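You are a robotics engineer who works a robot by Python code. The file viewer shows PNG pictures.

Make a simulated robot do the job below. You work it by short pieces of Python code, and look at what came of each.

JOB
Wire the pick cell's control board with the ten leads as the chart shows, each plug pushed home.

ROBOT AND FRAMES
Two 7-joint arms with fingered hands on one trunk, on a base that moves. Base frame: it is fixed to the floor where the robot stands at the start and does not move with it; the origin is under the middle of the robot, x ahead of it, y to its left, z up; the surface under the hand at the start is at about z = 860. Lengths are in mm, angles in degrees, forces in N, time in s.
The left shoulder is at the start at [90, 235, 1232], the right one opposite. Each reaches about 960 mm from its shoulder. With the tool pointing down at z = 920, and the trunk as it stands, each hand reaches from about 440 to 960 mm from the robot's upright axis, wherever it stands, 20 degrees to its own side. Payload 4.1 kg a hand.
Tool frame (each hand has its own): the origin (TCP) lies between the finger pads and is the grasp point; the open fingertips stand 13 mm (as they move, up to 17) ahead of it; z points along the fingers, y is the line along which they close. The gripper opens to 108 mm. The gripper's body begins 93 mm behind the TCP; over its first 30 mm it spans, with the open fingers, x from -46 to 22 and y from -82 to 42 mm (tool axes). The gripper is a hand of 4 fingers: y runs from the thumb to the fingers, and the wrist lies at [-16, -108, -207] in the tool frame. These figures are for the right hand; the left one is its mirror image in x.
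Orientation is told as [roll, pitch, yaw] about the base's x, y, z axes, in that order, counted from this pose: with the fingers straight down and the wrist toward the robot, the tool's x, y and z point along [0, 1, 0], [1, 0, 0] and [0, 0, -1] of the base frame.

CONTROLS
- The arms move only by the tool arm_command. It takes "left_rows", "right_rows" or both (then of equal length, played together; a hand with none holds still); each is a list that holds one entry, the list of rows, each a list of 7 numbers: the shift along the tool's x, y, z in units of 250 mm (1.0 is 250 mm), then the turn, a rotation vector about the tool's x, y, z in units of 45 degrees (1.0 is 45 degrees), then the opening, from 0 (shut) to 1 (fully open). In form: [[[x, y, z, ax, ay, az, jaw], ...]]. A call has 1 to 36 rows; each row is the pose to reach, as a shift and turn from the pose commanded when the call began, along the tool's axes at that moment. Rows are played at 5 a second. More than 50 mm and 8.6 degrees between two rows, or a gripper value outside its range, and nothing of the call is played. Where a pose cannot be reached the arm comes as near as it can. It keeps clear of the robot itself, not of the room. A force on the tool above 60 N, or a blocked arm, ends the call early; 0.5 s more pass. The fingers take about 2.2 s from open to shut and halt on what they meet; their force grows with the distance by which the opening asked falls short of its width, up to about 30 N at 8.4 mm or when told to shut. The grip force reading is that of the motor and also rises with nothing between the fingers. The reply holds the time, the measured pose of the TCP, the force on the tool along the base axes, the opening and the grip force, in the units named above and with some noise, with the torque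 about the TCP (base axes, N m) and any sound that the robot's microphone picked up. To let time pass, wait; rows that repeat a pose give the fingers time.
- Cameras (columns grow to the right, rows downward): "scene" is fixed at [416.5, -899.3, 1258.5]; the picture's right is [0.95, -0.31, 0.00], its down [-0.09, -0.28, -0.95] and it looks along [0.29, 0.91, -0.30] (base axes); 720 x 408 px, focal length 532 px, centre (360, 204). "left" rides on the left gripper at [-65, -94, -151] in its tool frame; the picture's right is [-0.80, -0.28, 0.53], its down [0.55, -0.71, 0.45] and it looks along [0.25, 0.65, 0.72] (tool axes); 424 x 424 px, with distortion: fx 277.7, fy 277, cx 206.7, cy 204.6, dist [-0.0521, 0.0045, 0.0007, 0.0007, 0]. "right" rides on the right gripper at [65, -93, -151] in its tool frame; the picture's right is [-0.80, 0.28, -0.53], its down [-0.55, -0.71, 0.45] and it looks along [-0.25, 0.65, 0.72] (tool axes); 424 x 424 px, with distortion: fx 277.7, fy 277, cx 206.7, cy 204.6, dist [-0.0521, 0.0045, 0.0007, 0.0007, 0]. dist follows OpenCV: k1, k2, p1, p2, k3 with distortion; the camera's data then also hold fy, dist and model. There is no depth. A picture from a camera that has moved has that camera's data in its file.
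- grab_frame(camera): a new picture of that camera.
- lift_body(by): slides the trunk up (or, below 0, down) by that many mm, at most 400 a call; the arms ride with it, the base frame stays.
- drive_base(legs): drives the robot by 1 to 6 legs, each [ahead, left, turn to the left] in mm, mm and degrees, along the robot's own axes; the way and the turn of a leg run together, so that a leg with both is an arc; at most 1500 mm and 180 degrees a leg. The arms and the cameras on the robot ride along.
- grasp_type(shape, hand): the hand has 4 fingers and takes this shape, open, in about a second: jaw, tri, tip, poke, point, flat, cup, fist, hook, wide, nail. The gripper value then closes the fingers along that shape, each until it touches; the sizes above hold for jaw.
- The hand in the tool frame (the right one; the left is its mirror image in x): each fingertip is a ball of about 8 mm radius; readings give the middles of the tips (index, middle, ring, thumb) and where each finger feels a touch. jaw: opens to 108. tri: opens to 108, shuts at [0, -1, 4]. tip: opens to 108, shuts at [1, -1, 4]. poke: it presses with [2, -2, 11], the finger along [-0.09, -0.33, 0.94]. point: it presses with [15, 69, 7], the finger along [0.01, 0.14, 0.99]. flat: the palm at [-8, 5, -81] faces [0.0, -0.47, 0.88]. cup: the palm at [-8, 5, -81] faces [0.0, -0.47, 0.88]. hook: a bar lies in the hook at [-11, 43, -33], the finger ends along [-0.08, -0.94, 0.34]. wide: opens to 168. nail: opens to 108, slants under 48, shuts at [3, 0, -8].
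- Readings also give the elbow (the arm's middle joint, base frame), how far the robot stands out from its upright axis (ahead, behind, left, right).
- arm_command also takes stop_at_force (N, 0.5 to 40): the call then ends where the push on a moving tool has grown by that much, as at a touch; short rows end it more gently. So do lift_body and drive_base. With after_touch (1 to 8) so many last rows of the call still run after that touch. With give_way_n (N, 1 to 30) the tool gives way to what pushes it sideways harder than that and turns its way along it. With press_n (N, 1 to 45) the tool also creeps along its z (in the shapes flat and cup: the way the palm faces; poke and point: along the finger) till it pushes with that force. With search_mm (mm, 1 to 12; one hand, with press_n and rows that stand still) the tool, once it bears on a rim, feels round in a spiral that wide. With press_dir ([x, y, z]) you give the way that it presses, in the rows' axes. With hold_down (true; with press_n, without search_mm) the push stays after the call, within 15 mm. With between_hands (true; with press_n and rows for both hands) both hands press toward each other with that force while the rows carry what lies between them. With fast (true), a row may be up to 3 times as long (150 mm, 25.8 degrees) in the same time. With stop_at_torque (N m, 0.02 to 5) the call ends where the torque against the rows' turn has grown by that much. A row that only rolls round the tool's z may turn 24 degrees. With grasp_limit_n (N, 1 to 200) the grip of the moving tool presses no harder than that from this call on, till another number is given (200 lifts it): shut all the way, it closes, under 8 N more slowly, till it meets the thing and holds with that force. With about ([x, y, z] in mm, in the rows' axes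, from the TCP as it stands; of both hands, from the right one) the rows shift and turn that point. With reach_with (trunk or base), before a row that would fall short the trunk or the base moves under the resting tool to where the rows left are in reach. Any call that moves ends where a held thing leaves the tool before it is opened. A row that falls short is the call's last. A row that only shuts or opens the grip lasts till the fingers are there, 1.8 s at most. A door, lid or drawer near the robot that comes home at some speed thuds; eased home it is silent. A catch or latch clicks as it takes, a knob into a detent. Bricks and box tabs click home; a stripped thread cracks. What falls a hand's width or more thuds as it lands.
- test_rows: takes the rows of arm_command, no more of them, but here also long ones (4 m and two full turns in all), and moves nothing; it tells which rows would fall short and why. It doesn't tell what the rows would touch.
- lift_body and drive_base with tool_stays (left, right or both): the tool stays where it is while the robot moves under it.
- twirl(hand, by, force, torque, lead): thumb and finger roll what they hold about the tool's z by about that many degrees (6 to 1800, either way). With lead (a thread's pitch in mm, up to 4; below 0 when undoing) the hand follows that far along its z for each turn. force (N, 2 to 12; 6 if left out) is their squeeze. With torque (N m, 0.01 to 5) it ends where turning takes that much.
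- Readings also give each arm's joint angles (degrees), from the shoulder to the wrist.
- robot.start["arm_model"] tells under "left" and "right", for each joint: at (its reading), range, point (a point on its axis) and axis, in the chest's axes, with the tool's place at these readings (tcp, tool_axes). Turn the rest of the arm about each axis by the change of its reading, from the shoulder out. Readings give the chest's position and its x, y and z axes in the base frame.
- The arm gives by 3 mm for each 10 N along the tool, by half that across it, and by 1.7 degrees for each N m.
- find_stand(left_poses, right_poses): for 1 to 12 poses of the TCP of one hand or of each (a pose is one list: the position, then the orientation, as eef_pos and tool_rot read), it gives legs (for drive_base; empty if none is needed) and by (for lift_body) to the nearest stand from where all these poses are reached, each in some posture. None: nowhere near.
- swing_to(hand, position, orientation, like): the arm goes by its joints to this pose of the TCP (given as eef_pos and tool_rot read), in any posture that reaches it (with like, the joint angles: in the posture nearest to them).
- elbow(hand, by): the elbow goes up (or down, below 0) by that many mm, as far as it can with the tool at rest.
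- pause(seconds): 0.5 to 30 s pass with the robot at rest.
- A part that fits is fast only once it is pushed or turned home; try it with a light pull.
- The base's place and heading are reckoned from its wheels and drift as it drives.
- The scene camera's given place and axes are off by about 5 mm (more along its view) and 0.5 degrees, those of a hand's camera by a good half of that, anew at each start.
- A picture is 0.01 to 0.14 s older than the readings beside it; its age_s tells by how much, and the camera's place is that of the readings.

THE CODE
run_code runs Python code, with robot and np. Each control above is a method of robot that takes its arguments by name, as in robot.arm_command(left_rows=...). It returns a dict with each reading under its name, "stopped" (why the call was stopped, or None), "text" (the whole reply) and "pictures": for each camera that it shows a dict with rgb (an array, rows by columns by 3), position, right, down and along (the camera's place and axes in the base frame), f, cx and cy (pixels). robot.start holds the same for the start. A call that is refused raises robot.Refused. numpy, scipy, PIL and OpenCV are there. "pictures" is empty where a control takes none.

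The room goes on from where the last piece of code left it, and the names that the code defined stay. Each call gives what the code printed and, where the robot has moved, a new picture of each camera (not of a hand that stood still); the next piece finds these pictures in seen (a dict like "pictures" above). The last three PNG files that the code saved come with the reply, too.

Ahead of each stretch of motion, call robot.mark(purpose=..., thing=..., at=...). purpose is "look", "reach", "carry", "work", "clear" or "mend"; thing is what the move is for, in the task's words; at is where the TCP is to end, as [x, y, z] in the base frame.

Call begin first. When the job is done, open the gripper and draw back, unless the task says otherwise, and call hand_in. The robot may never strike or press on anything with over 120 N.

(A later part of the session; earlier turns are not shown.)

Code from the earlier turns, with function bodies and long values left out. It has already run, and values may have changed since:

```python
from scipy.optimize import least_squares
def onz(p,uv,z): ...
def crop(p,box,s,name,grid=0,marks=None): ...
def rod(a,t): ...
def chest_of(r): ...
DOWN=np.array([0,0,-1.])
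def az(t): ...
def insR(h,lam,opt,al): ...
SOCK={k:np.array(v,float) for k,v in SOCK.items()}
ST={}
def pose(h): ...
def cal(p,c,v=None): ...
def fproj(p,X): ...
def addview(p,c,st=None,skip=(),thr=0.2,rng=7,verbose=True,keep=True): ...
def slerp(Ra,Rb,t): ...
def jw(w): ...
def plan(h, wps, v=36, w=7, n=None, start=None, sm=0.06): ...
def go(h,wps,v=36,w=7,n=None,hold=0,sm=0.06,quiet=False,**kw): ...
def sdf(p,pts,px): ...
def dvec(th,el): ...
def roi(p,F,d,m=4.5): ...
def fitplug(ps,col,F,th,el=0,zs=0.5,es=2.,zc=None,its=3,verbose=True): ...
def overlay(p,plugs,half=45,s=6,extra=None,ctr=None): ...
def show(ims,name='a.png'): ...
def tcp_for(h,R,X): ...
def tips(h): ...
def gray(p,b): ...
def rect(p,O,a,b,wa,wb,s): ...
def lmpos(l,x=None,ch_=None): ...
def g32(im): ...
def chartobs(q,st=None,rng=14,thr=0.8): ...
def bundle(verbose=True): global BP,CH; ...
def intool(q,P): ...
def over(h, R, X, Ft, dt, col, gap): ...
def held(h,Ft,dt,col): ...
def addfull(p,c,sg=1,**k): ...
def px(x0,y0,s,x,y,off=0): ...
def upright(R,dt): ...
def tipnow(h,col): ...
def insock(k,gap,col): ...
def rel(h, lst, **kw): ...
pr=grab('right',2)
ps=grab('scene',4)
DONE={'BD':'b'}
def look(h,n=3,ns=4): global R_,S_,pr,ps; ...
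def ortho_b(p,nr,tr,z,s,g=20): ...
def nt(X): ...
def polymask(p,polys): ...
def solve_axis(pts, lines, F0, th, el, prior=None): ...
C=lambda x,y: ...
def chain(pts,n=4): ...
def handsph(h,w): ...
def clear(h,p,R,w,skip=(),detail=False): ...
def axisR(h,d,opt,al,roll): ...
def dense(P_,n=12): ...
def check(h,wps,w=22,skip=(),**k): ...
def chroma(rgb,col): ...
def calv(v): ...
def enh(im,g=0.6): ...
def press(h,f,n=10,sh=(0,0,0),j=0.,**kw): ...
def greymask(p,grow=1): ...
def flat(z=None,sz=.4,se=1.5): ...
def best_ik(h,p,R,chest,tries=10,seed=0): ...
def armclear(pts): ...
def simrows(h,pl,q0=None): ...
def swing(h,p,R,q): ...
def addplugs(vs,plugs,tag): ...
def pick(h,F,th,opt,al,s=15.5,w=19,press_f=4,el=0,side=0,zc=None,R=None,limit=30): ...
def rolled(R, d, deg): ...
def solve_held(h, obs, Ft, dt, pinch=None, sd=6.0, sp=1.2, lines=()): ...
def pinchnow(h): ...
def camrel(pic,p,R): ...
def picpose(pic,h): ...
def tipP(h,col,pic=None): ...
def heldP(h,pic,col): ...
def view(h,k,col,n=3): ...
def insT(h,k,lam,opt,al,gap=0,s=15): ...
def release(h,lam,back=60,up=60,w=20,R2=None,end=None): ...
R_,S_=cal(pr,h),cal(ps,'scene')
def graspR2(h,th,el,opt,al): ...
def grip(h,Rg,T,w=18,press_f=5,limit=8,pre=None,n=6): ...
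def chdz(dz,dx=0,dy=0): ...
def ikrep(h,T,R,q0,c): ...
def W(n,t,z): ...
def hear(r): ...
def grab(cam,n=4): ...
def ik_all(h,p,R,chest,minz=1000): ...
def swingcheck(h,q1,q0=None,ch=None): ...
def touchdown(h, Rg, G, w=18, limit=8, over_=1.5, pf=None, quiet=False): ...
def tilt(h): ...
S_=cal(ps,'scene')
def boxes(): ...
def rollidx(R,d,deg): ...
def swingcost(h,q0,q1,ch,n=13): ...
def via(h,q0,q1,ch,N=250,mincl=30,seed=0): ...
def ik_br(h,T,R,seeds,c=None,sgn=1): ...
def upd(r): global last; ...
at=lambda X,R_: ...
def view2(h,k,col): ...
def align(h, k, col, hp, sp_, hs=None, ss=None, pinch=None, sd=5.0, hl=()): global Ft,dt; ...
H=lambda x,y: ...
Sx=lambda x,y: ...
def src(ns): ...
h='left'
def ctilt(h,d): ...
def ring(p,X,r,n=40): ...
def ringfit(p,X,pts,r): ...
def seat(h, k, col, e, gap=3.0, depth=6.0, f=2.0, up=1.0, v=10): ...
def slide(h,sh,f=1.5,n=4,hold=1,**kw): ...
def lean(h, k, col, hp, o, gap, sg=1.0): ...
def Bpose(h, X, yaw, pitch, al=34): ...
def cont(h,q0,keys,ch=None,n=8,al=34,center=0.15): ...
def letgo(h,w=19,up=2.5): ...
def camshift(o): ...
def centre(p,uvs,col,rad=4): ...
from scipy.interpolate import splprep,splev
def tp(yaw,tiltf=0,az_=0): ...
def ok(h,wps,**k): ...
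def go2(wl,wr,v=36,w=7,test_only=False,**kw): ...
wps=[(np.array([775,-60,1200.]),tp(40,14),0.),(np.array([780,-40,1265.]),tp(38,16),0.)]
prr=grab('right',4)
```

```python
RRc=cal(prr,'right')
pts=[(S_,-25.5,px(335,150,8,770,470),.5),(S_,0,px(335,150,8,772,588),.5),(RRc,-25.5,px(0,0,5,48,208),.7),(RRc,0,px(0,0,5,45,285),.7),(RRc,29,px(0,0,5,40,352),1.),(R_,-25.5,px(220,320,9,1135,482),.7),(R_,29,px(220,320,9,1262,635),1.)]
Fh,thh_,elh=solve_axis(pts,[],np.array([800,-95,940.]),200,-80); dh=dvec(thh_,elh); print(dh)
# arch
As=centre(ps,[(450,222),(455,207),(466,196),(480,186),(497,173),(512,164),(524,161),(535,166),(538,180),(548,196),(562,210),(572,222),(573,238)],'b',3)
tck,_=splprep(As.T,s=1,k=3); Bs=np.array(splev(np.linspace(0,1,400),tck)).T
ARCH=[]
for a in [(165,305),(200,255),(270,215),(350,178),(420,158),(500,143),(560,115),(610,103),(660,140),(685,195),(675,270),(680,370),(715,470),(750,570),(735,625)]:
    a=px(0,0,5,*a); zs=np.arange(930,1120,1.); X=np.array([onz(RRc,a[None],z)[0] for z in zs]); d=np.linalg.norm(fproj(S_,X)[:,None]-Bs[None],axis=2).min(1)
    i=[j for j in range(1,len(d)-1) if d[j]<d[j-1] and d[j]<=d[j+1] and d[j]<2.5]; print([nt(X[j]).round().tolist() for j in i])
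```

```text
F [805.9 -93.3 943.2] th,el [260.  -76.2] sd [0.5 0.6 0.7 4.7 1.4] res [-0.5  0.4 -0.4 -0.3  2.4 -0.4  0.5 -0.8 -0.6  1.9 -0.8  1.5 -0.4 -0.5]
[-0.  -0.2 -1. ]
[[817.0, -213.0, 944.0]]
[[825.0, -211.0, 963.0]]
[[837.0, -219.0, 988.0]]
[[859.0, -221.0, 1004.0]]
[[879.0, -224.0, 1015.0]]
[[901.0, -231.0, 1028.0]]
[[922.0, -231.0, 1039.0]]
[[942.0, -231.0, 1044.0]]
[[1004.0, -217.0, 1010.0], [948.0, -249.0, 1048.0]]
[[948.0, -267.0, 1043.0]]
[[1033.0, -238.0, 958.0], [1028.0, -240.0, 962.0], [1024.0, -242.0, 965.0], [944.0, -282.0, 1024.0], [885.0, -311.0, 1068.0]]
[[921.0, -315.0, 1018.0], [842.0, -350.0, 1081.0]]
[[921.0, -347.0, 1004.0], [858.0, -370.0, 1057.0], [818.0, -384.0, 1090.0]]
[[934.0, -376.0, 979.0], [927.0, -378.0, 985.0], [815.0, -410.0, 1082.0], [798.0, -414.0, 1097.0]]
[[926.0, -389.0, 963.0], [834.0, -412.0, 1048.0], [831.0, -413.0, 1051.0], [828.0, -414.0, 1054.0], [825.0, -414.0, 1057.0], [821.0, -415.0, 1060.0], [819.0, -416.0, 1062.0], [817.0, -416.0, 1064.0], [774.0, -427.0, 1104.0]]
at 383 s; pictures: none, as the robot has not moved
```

```python
ARCH=np.array([W(*a) for a in [(817,-213,944),(825,-211,963),(837,-219,988),(859,-221,1004),(879,-224,1015),(901,-231,1028),(922,-231,1039),(942,-231,1044),(948,-249,1048),(948,-267,1043),(944,-282,1024),(932,-298,1020),(921,-315,1018),(921,-331,1012),(921,-347,1004),(930,-377,982),(926,-389,963)]])
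def cordclear(h,p,R,w,C):
    A=handsph(h,w); X=p+A[:,:3]@R.T; C=np.vstack([np.linspace(a,b,5) for a,b in zip(C,C[1:])]); d=np.linalg.norm(X[:,None]-C[None],axis=2)-A[:,3:4]-2.2; i=np.unravel_index(d.argmin(),d.shape); return round(d.min(),1),A[i[0],:3].round().tolist()
def along(R,d):  # turn an insertion frame so that its plug axis is d
    ax=np.cross(DOWN,d); s=np.linalg.norm(ax); return rod(ax/s,np.arcsin(s))@R
g='right'; qr=ST['right_joint angles']
for lam in (180,190,200,210):
    T,R=insT(g,'VR',lam,'A',48,0,16); T2=T+[0,0,36]
    print(lam,clear(g,T,R,14,skip=('V',),detail=True),cordclear(g,T,R,14,ARCH),cordclear(g,T2,R,14,ARCH),ikrep(g,T,R,qr,chest_of(ST)))
    Rg=along(insR(g,lam,'A',48),dh); Tg=tcp_for(g,Rg,Fh-16*dh); print('    grasp',clear(g,Tg,Rg,26,detail=True),ikrep(g,Tg,Rg,qr,chest_of(ST)))
```

```text
180 (28.4, 'P', [5.0, 28.0, -20.0]) (np.float64(17.7), [10.0, 33.0, -85.0]) (np.float64(12.7), [-27.0, -2.0, -41.0]) e 0/0 mg 54 q [65, 46, -93, 67, 1, 9, 22] elb [ 533. -429. 1221.] arm 76
    grasp (22.1, 'cordAOB', [1.0, -22.0, 2.0]) e 0/0 mg 35 q [64, 50, -90, 109, 21, -37, -3] elb [ 523. -450. 1232.] arm 222
190 (30.7, 'P', [5.0, 28.0, -20.0]) (np.float64(20.4), [-27.0, -4.0, -50.0]) (np.float64(11.3), [-0.0, -22.0, -32.0]) e 0/0 mg 54 q [65, 44, -93, 58, -4, 24, 20] elb [ 537. -420. 1217.] arm 76
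    grasp (18.5, 'cordAOB', [1.0, -22.0, 2.0]) e 0/0 mg 37 q [71, 52, -98, 107, 30, -24, -11] elb [ 531. -453. 1274.] arm 227
200 (32.6, 'B', [1.0, -22.0, 5.0]) (np.float64(17.9), [-27.0, -6.0, -54.0]) (np.float64(6.9), [-0.0, -22.0, -32.0]) e 0/0 mg 44 q [65, 41, -92, 46, -7, 41, 17] elb [ 545. -399. 1207.] arm 76
    grasp (14.9, 'cordAOB', [1.0, -22.0, 2.0]) e 0/0 mg 32 q [83, 51, -115, 102, 31, -5, -8] elb [ 548. -432. 1334.] arm 230
210 (32.6, 'B', [0.0, -19.0, -18.0]) (np.float64(15.2), [-27.0, -6.0, -54.0]) (np.float64(2.2), [-0.0, -22.0, -32.0]) e 0/0 mg 25 q [65, 33, -93, 27, -7, 61, 12] elb [ 559. -354. 1191.] arm 76
    grasp (11.0, 'cordAOB', [1.0, -28.0, 5.0]) e 0/0 mg 27 q [85, 50, -120, 90, 1, 15, 18] elb [ 554. -420. 1341.] arm 130
at 383 s; pictures: none, as the robot has not moved
```

```python
h='right'; col='b'; k='VR'
Rg=along(insR(h,183,'A',48),dh); Tg=tcp_for(h,Rg,Fh-16*dh); Tp=Tg-Rg[:,2]*38
p,R=pose(h)
wps=[(np.array([715,-260,1085.]),slerp(R,Rg,.65),jw(26)),(Tp-Rg[:,2]*25,Rg,jw(28)),(Tp,Rg,jw(28))]
print(min(clear(h,a,b,28,(),True) for a,b,j in plan(h,wps))); simrows(h,plan(h,wps))
if ok(h,wps):
    robot.mark(purpose='reach',thing='blue lead, hanging plug',at=[float(x) for x in Tg])
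    go(h,wps); look(h,3,4); pl_=grab('left',3); L_=cal(pl_,'left')
    P1=[(Fh,dh,'b')]
    show([enh(overlay(R_,P1,half=55,s=6)),enh(overlay(L_,P1,half=25,s=13)),enh(overlay(S_,P1,half=25,s=13))])
```

```text
(47.5, 'cordAOB', [1.0, -22.0, 2.0])
sim: q [83, 52, -114, 112, 7, -28, 24] worst 0 minmarg 12 arm 250 maxstep 10 elbow [ 546. -435. 1337.]
16 rows: every row is in reach
t 386.3 right pos [776.4, -86.0, 984.4] rot [-45.0, 13.6, 93.2] F [-0.1, 0.6, 0.4] T [-0.01, 0.02, 0.02] open 27.1 grip 0.1 q [83.0, 52.5, -113.1, 113.5, 7.1, -29.8, 23.5] tips [0.3, 20.8, 3.6] [-1.1, -22.0, 3.2] stopped None
   >> left_touch: [[0.7, 6.6, -2.2], -, -, [2.9, -7.7, -2.0]]
   >> right joints allow a turn about the tool's z of: [200.0, -40.0]
   err [-1.1 -2.4 -3.3] ang 0.3
at 387 s; pictures: scene, right, a.png
```

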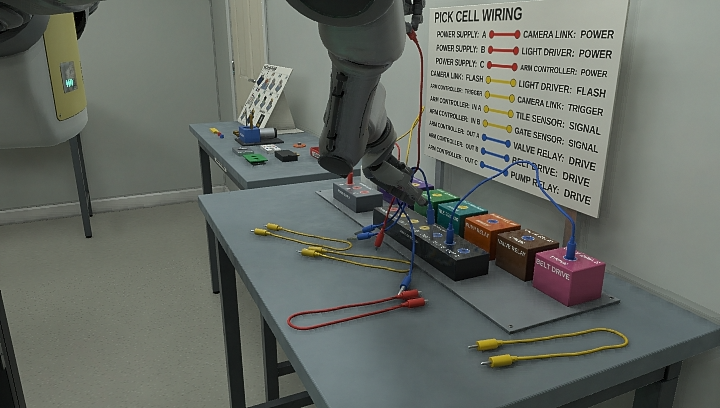

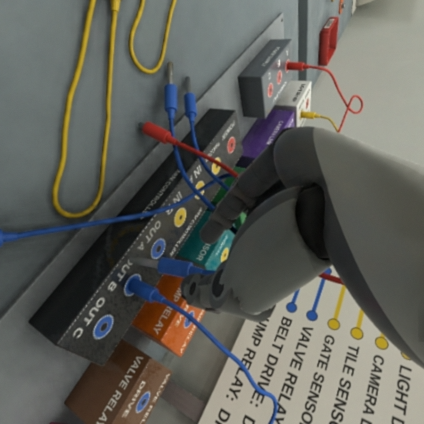

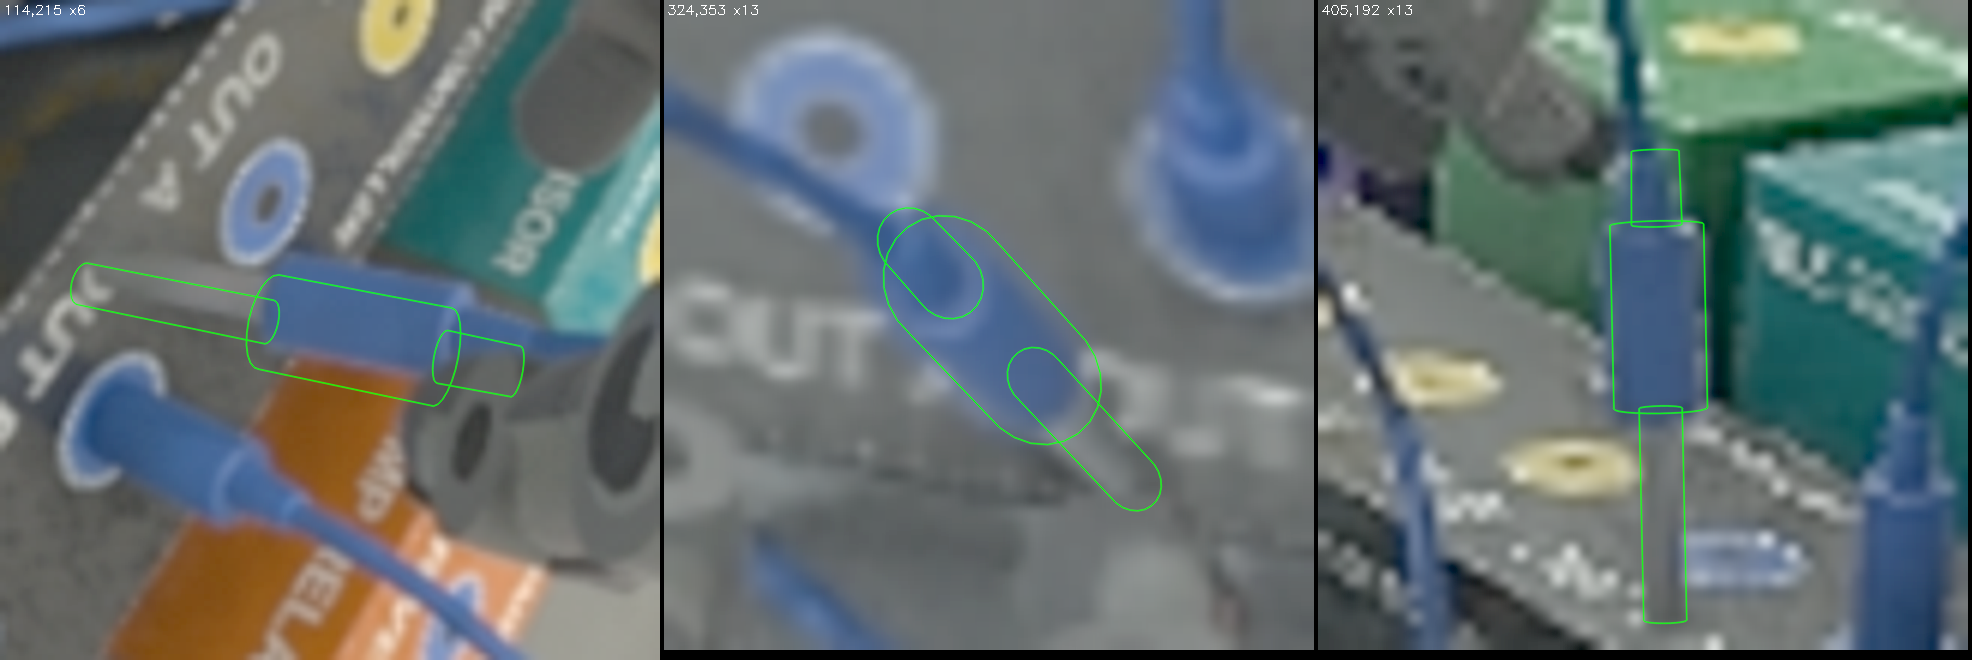

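```python
o=addview(pr,h,keep=False,skip=DONE); de=camshift(o); print('de',de)
Rs=dict(R_); Rs['position']=R_['position']+de
ol=addview(pl_,'left',keep=False,skip=DONE); dl=least_squares(lambda d:np.r_[(fproj(L_,np.array([SOCK[a]-d for a in ol]))-np.array([ol[a] for a in ol])).ravel()/.3,d/2],np.zeros(3)).x; print('dl',dl)
Ls=dict(L_); Ls['position']=L_['position']+dl
pts=[(S_,-25.5,px(405,192,13,1650,226,1318),.4),(S_,0,px(405,192,13,1655,418,1318),.4),(Rs,-25.5,px(114,215,6,458,331),.5),(Rs,0,px(114,215,6,275,297),.6),(Ls,-25.5,px(324,353,13,932,285,664),.5),(Ls,29,px(324,353,13,1132,490,664),.8)]
Fh,thh_,elh=solve_axis(pts,[(Rs,px(114,215,6,150,272),.6)],Fh,260,-76); dh=dvec(thh_,elh); print(dh)
P1=[(Fh,dh,'b')]
show([enh(overlay(Rs,P1,half=55,s=6)),enh(overlay(Ls,P1,half=25,s=13)),enh(overlay(S_,P1,half=25,s=13))])
```

```text
right PC(1.9,2.2|0.17) AP(2.0,1.8|0.11) AIB(2.4,1.4|0.04) AOA(2.5,1.1|0.08) AOC(2.6,0.3|0.03) LP(2.6,1.2|0.06) VR(4.2,-0.2|0.10)
de [-1.1 -0.1 -1.1]
left PB(-0.3,-2.4|0.04) PC(-0.2,-2.3|0.04) AP(-0.3,-2.2|0.08) AT(-0.3,-2.2|0.02) AIA(-0.4,-2.2|0.03) AOC(-0.4,-2.6|0.04) GS(-0.5,-2.0|0.15) TS(-0.2,-2.1|0.01) PR(-0.2,-2.3|0.01)
dl [ 0.4  2.4 -0.2]
F [805.9 -89.4 940.4] th,el [256.4 -75. ] sd [0.4 0.3 0.4 3.5 0.9] res [-1.   1.  -1.5 -0.  -1.   0.6  1.1  0.7 -0.7 -0.8 -1.   0.2  0.8]
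[-0.1 -0.3 -1. ]
at 387 s; pictures: a.png
```

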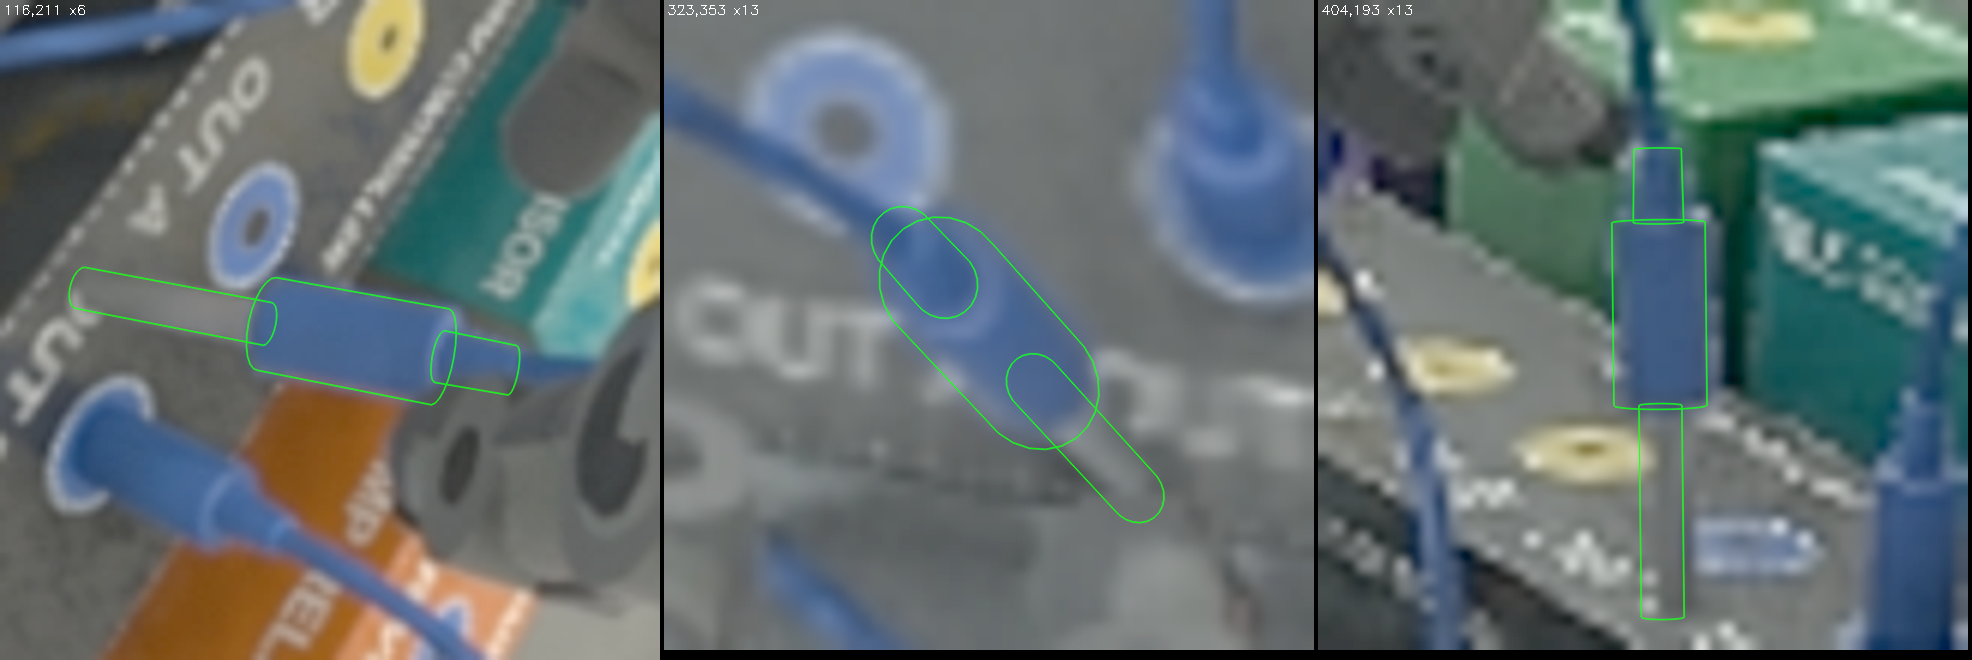

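```python
Rg=along(insR(h,183,'A',48),dh); p,R=picpose(pr,h); pm,Rm=pose(h)
Tg=tcp_for(h,Rg,Fh-16.5*dh+az(3)*0.5); T=Tg+(pm-p-de)
go(h,[(T,Rg,jw(21))],v=14,w=4)
def relook(h):
    global o,de,Rs
    look(h,3,4); o=addview(pr,h,keep=False,skip=DONE); de=camshift(o) if o else np.zeros(3); print('de',de); Rs=dict(R_); Rs['position']=R_['position']+de
relook(h)
p,R=picpose(pr,h); c=np.array(ST[h+'_fingertips']); print('plug pinch point in tool',R.T@(Fh-16.5*dh-p-de),'axis',R.T@dh,'tips',c[0],c[3])
show([enh(overlay(Rs,P1,half=55,s=7)),enh(overlay(S_,P1,half=25,s=15))])
```

```text
t 388.0 right pos [806.9, -84.8, 958.9] rot [-43.6, 14.4, 93.4] F [-1.2, -0.4, -0.1] T [0.02, 0.03, 0.0] open 21.7 grip 0.1 q [81.9, 48.9, -113.6, 105.4, 9.6, -25.0, 21.8] tips [2.6, 6.0, 0.2] [1.5, -6.7, -1.3] stopped None
   >> left_touch: [[0.9, 6.6, -3.5], -, -, [2.9, -6.7, -2.1]]
   >> right joints allow a turn about the tool's z of: [190.0, -40.0]
   err [1.4 2.1 1.5] ang 0.2
right PC(1.9,5.8|0.18) AP(2.1,4.0|0.09) AIB(2.7,2.1|0.09) AOA(2.4,1.9|0.09) AOC(2.5,0.8|0.03) LP(3.8,8.2|0.12)
de [-0.4 -0.4 -1.7]
plug pinch point in tool [ 1.8 -0.7  2.7] axis [0.7 0.  0.7] tips [2.6 6.  0.2] [ 1.5 -6.7 -1.3]
at 389 s; pictures: scene, right, a.png
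```

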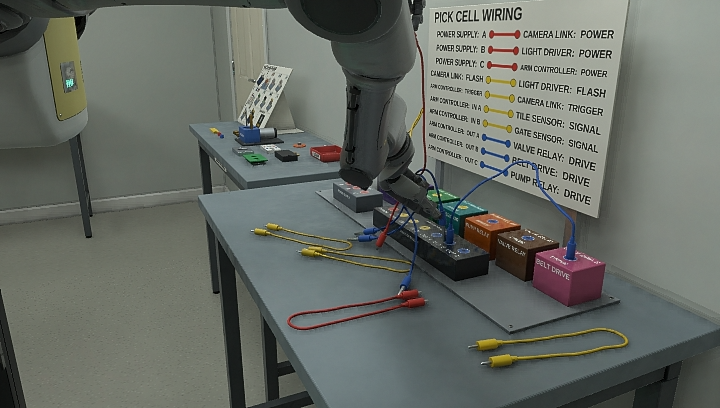

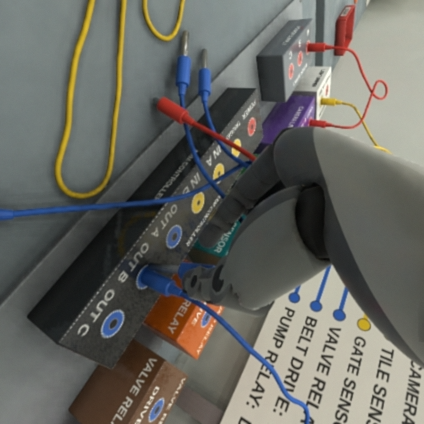

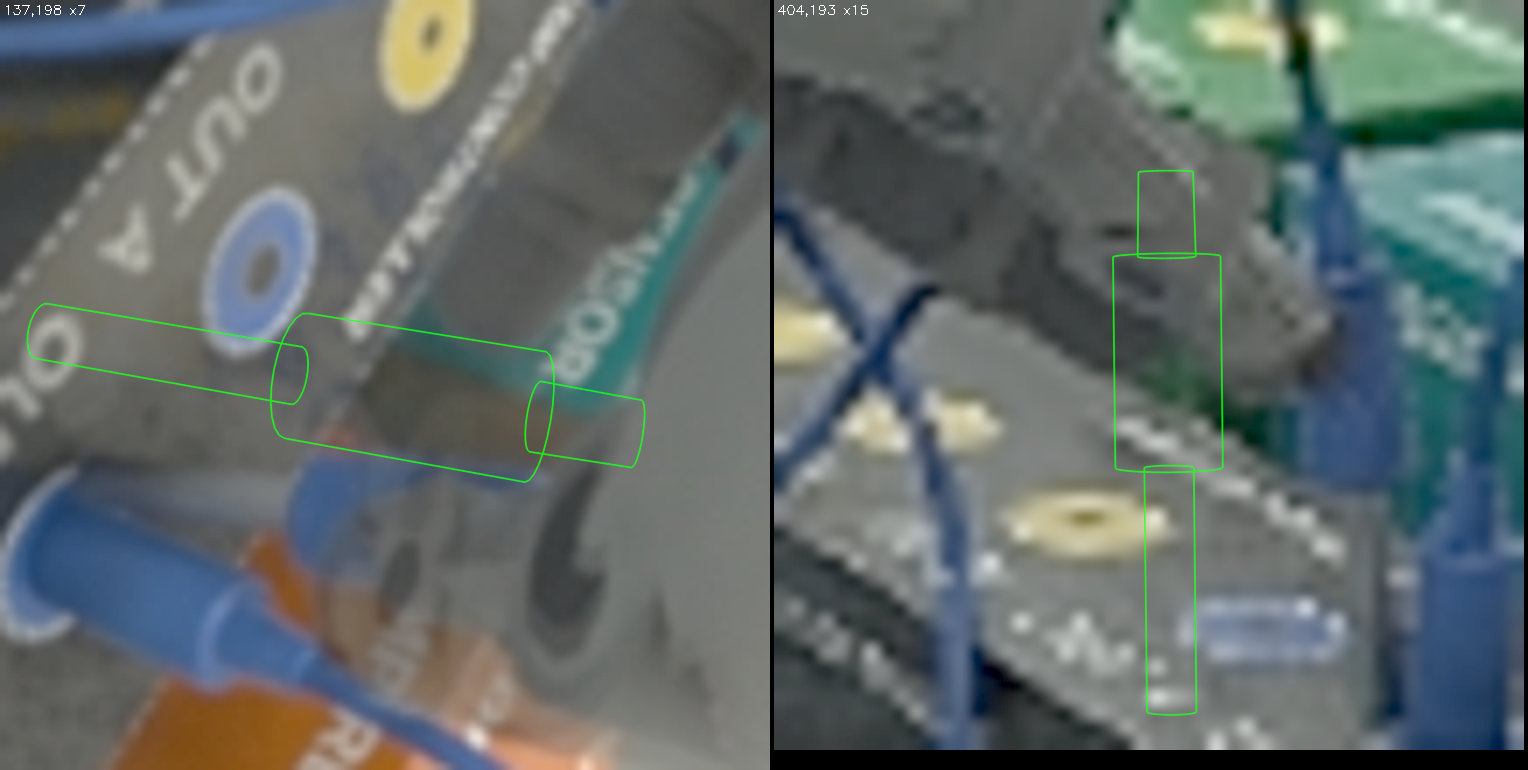

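```python
relook(h); pl_=grab('left',3); L_=cal(pl_,'left')
print(last['text'][:1500])
show([enh(crop(pr,(130,190,260,320),6,'c.png'),.7),enh(crop(ps,(385,155,465,250),9,'c.png'),.7)],'a.png')
show([enh(crop(pl_,(220,310,400,424),7,'c.png'),.8)],'c.png')
```

```text
right PC(1.9,5.9|0.18) AP(2.0,3.9|0.10) AIB(2.5,2.2|0.08) AOA(2.4,1.9|0.10) AOC(2.5,0.8|0.03) LP(4.0,8.2|0.11) VR(4.5,0.8|0.19)
de [-0.5 -0.6 -1.6]
t: 388.0
left_eef_pos: [782.2, -38.3, 1264.4]
left_tool_rot: [-9.9, -12.5, 39.1]
left_ft_force: [0.8, 0.7, -1.0]
left_torque: [-0.01, 0.04, 0.02]
left_opening: 6.9
left_finger_force: 6.7
left_shape: nail
left_fingertips: [[-3.6, 9.9, -8.2], [9.5, -2.3, -63.0], [26.7, -5.8, -70.8], [-1.8, -12.5, -9.1]]
left_touch: [[0.9, 6.6, -3.5], -, -, [2.9, -6.7, -2.1]]
left_joint angles: [120.6, 28.5, -94.5, 83.7, -104.5, 90.9, -61.6]
left_elbow: [542.8, 213.0, 1538.3]
right_eef_pos: [806.9, -84.8, 958.9]
right_tool_rot: [-43.6, 14.4, 93.4]
right_ft_force: [-1.2, -0.4, -0.1]
right_torque: [0.02, 0.03, 0.0]
right_opening: 21.7
right_finger_force: 0.1
right_shape: tip
right_fingertips: [[2.6, 6.0, 0.2], [-8.7, -4.2, -54.4], [-27.4, -6.8, -63.0], [1.5, -6.7, -1.3]]
right_joint angles: [81.9, 48.9, -113.6, 105.4, 9.6, -25.0, 21.8]
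right_elbow: [552.5, -423.6, 1320.0]
right joints allow a turn about the tool's z of: [190.0, -40.0]
trunk travel left (down, up): [-816.0, 124.0]
robot x, y, heading: [124.1, 2.0, 0.3]
stands out: [694.0, 289.0, 305.0, 504.0]
chest position: [132.1, -1.3, 1307.8]
chest axes: [[1.0, 0.0019, -0.0047], [-0.0019, 1.0, 0.0009], [0.0047, -0.0009, 1.0]]
at 389 s; pictures: a.png, c.png
```

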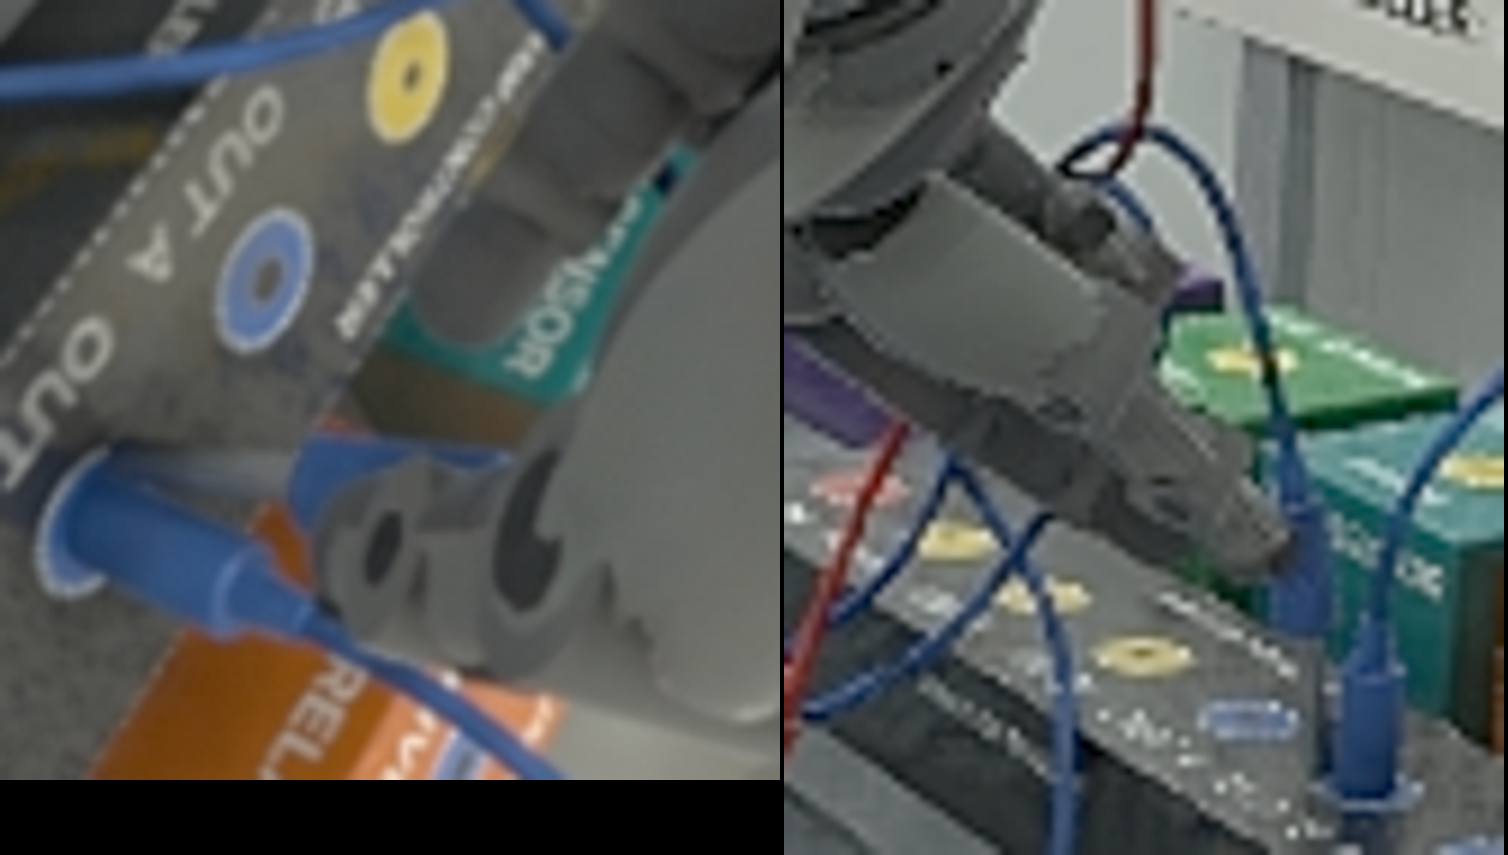

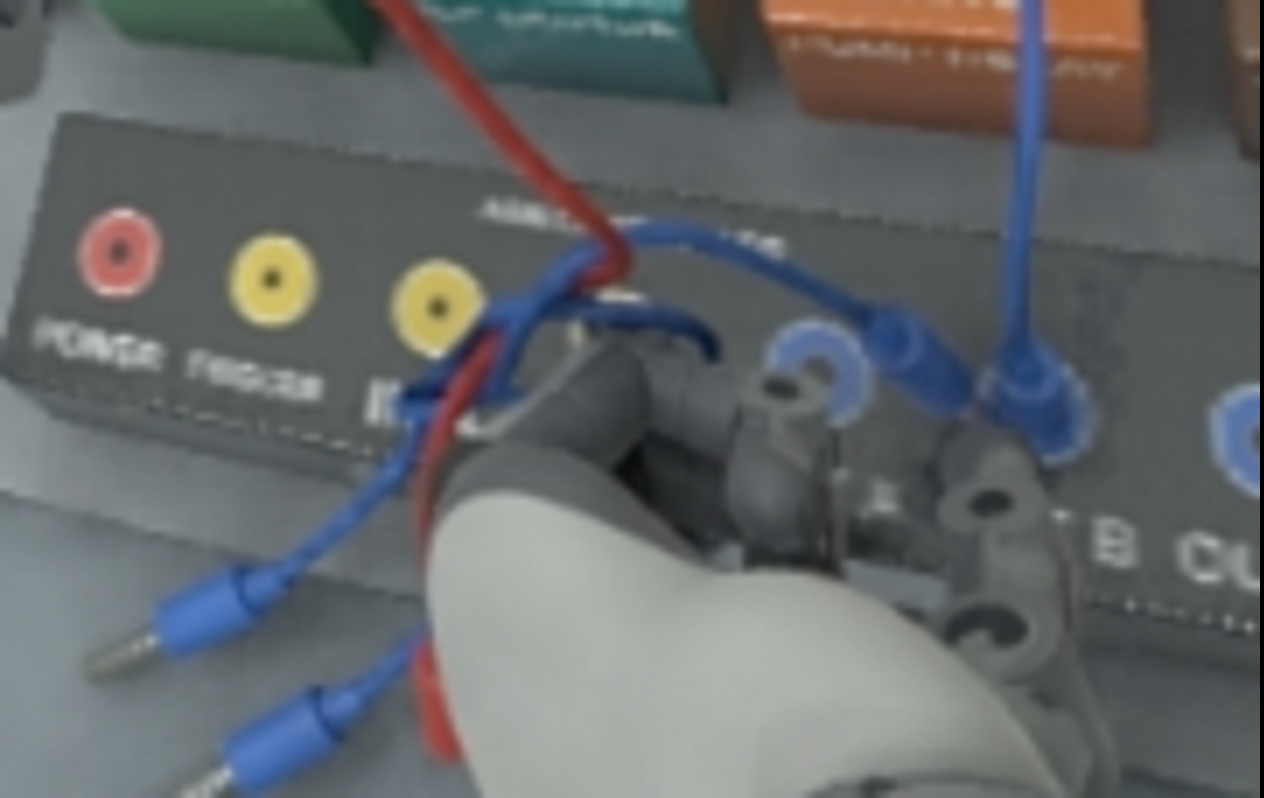

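```python
Rg=along(insR(h,202,'A',60),dh); p,R=picpose(pr,h); pm,Rm=pose(h)
Tg=tcp_for(h,Rg,Fh-16.5*dh); T=Tg+(pm-p-de)
print(clear(h,Tg,Rg,28,detail=True))
for lam in (183,195):
    Ti,Ri=insT(h,'VR',lam,'A',60,0,16); print(clear(h,Ti,Ri,14,skip=('V',),detail=True),clear(h,Ti,Ri,14,detail=True),cordclear(h,Ti+[0,0,36],Ri,14,ARCH),ikrep(h,Ti,Ri,qr,chest_of(ST)))
wps=[(T,Rg,jw(28))]
if ok(h,wps,w=4):
    rel(h,[([0,0,0],jw(28))],grasp_limit_n=7); go(h,wps,w=4)
    relook(h); pl_=grab('left',3); L_=cal(pl_,'left')
    show([enh(overlay(Rs,P1,half=55,s=6)),enh(overlay(L_,P1,half=35,s=9)),enh(overlay(S_,P1,half=25,s=13))])
```

```text
(12.7, 'cordAOB', [1.0, -28.0, 5.0])
(24.1, 'P', [7.0, 35.0, -34.0]) (6.9, 'V', [1.0, -16.0, 2.0]) (np.float64(19.0), [9.0, 35.0, -62.0]) e 0/0 mg 62 q [50, 43, -68, 64, -23, 12, 19] elb [ 495. -435. 1142.] arm 43
(29.0, 'P', [7.0, 35.0, -34.0]) (6.9, 'V', [1.0, -16.0, 2.0]) (np.float64(15.6), [0.0, -20.0, -24.0]) e 0/0 mg 54 q [53, 42, -73, 56, -13, 29, 7] elb [ 508. -427. 1156.] arm 43
8 rows: every row is in reach
t 391.6 right pos [804.7, -86.4, 957.4] rot [-51.1, 12.3, 113.0] F [-1.0, -0.2, 0.2] T [0.04, -0.03, -0.03] open 26.1 grip 0.0 q [71.9, 54.1, -104.6, 98.7, -4.5, -2.3, 9.3] tips [0.2, 20.9, 4.3] [-0.8, -21.3, 2.2] stopped None
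   >> left_touch: [[1.1, 5.7, -3.3], -, -, [2.6, -7.1, -1.6]]
   >> right joints allow a turn about the tool's z of: [110.0, -50.0]
   err [-0.5 -0.8 -1. ] ang 0.1
right AIB(2.5,1.2|0.07) AOA(2.5,1.0|0.13) AOC(2.5,0.6|0.04) PR(3.0,0.8|0.08)
de [-1.7 -0.1 -0.6]
at 392 s; pictures: scene, right, a.png
```

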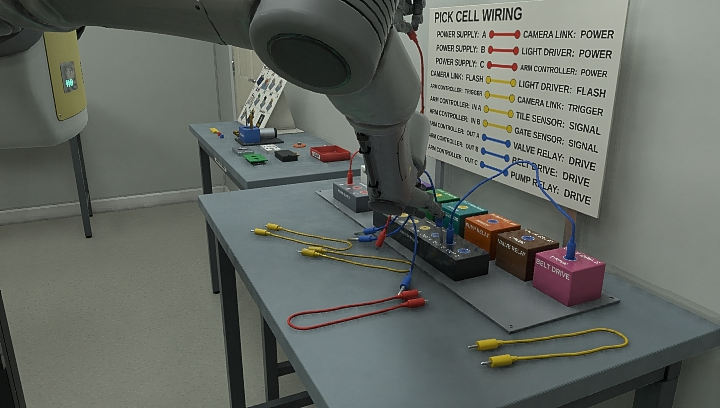

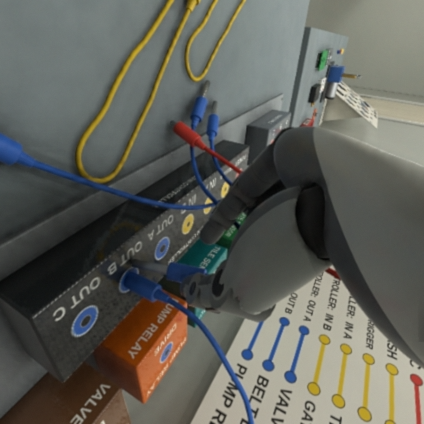

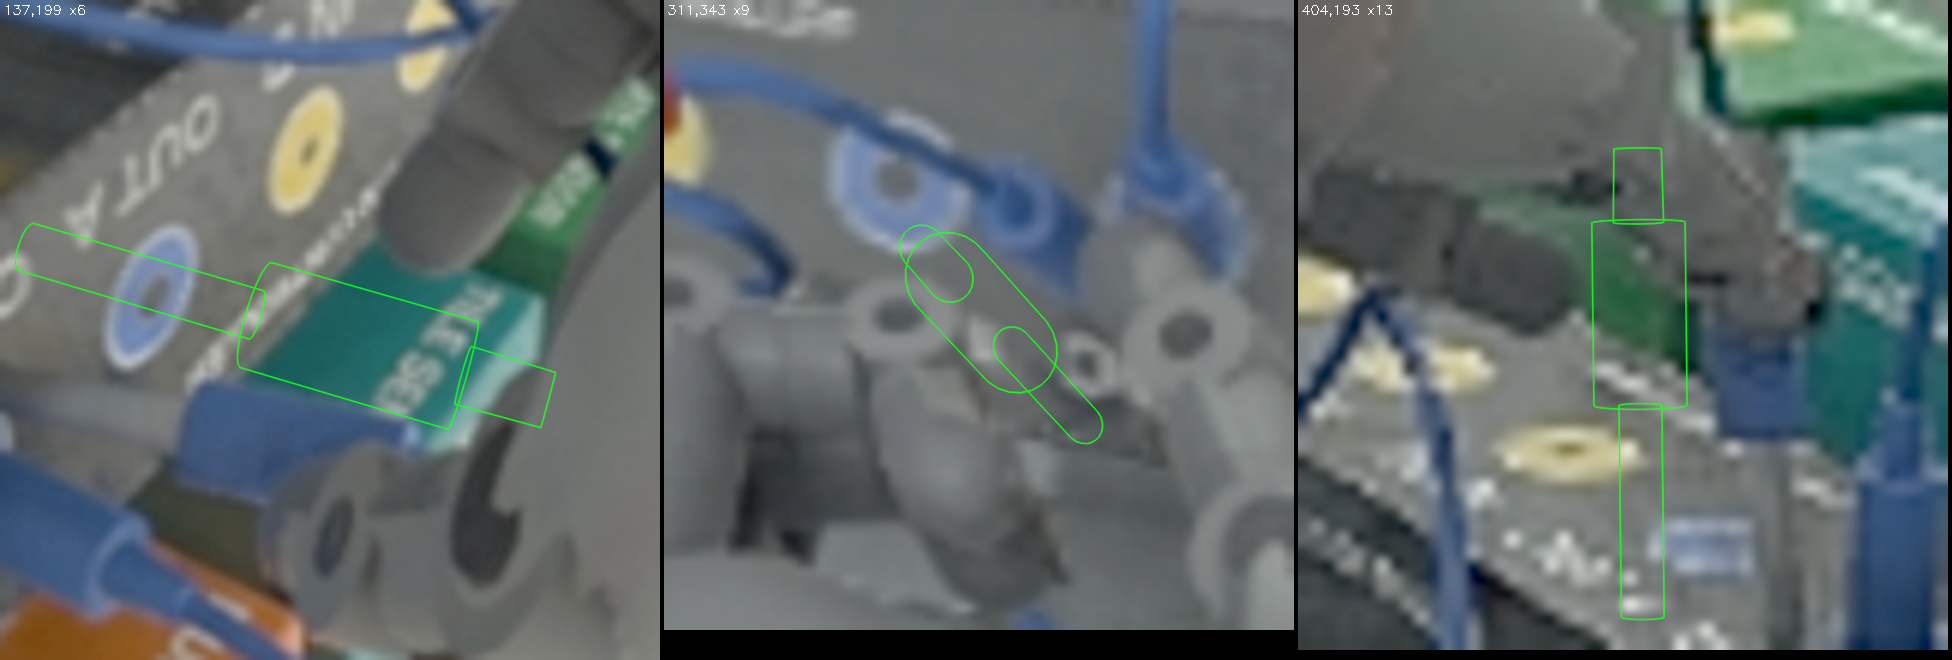

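```python
Ls=dict(L_); Ls['position']=L_['position']+dl
pts=[(S_,0,px(404,193,13,1760,438,1298),.4),(Rs,0,px(137,199,6,196,436),.6),(Rs,-25.5,px(137,199,6,402,478),1.5),(Ls,-25.5,px(311,343,9,1015,210,664),.5)]
Fh,thh_,elh=solve_axis(pts,[(Rs,px(137,199,6,60,412),.6),(S_,px(404,193,13,1770,600,1298),.5)],np.array([819,-94,936.]),260,-76); dh=dvec(thh_,elh); print(dh,Fh+29*dh)
P1=[(Fh,dh,'b')]
p,R=picpose(pr,h); print('pinch point in tool',R.T@(Fh-16.5*dh-p-de),'axis',R.T@dh)
show([enh(overlay(Rs,P1,half=55,s=6)),enh(overlay(Ls,P1,half=65,s=5)),enh(overlay(S_,P1,half=25,s=13))])
```

```text
F [820.  -97.  937.6] th,el [267.3 -68.8] sd [1.  1.1 0.7 5.7 3. ] res [-0.4 -1.2 -1.  -0.2  0.6 -0.3  0.2 -0.4 -0.3  0.7]
[-0.  -0.4 -0.9] [ 819.6 -107.4  910.6]
pinch point in tool [ -2.1 -10.8  15.5] axis [ 0.9 -0.1  0.5]
at 392 s; pictures: a.png
```

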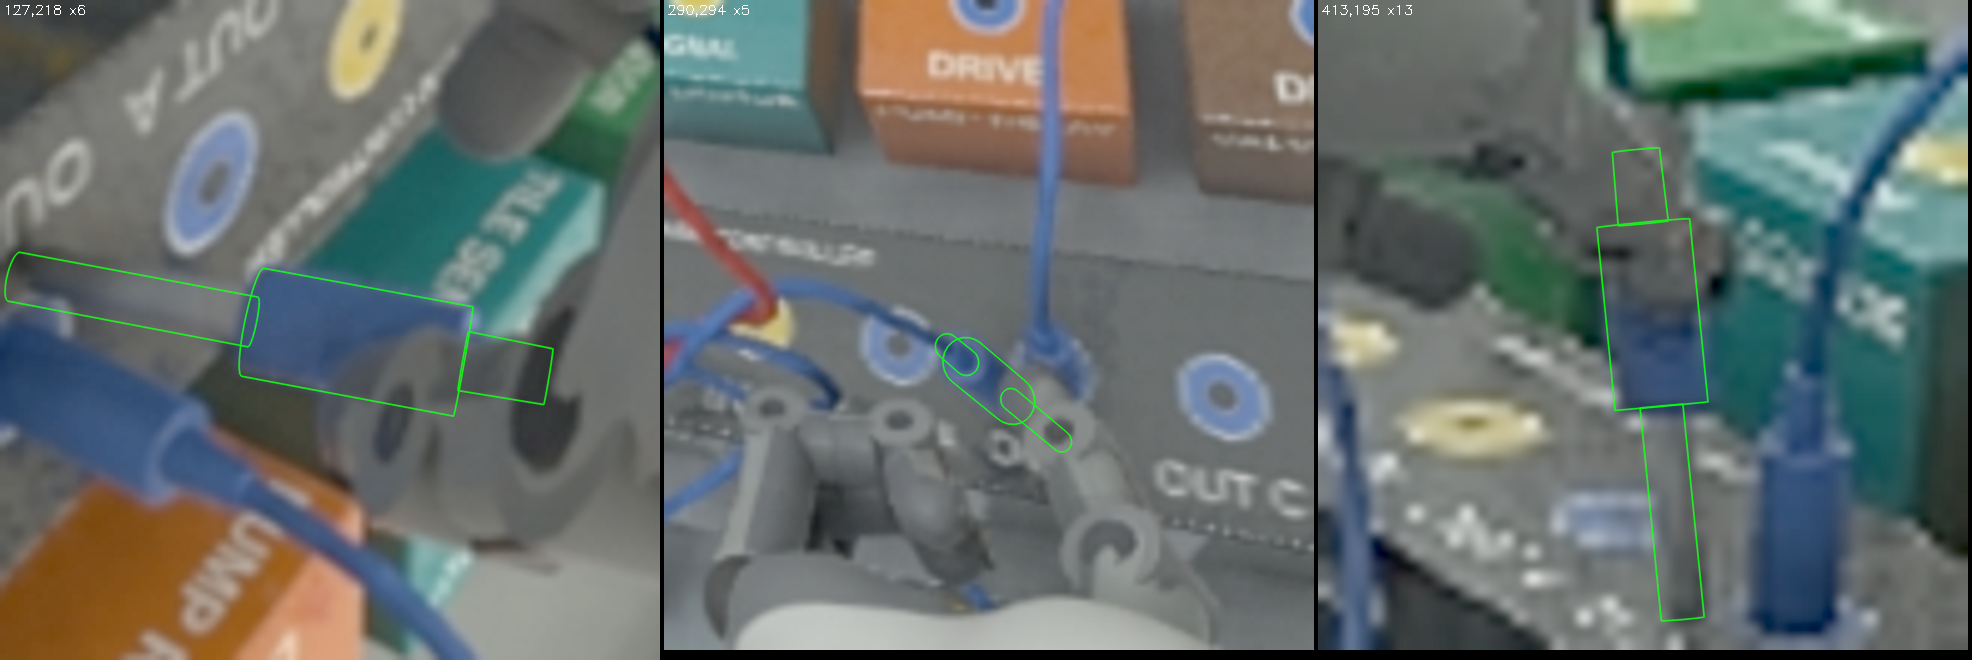

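```python
Rg=along(insR(h,206,'A',60),dvec(267,-73)); p,R=picpose(pr,h); pm,Rm=pose(h)
Tg=tcp_for(h,Rg,Fh-16.5*dh); T=Tg+(pm-p-de)
go(h,[(pm+(T-pm)*.4-Rg[:,1]*5,slerp(Rm,Rg,.6),jw(28)),(T,Rg,jw(28))],v=8,w=3,stop_at_force=4)
relook(h); pl_=grab('left',3); L_=cal(pl_,'left'); Ls=dict(L_); Ls['position']=L_['position']+dl
show([enh(overlay(Rs,P1,half=55,s=6)),enh(overlay(Ls,P1,half=35,s=9)),enh(overlay(S_,P1,half=25,s=13))])
```

```text
t 393.1 right pos [818.9, -91.9, 955.8] rot [-51.6, 14.5, 117.0] F [0.4, -0.1, 0.1] T [-0.01, -0.01, -0.04] open 26.1 grip 0.0 q [73.0, 53.2, -105.8, 94.3, -5.1, 3.2, 6.7] tips [0.2, 20.9, 4.3] [-0.8, -21.3, 2.2] stopped None
   >> left_touch: [[0.9, 5.5, -3.2], -, -, [3.0, -6.9, -2.6]]
   >> right joints allow a turn about the tool's z of: [110.0, -80.0]
   err [-0.4  0.3  1.6] ang 0.3
right AIB(0.9,2.9|0.05) AOA(1.0,3.0|0.13) AOC(1.2,2.6|0.05) PR(1.5,2.7|0.07)
de [-0.4 -1.9 -0.6]
at 393 s; pictures: scene, right, a.png
```

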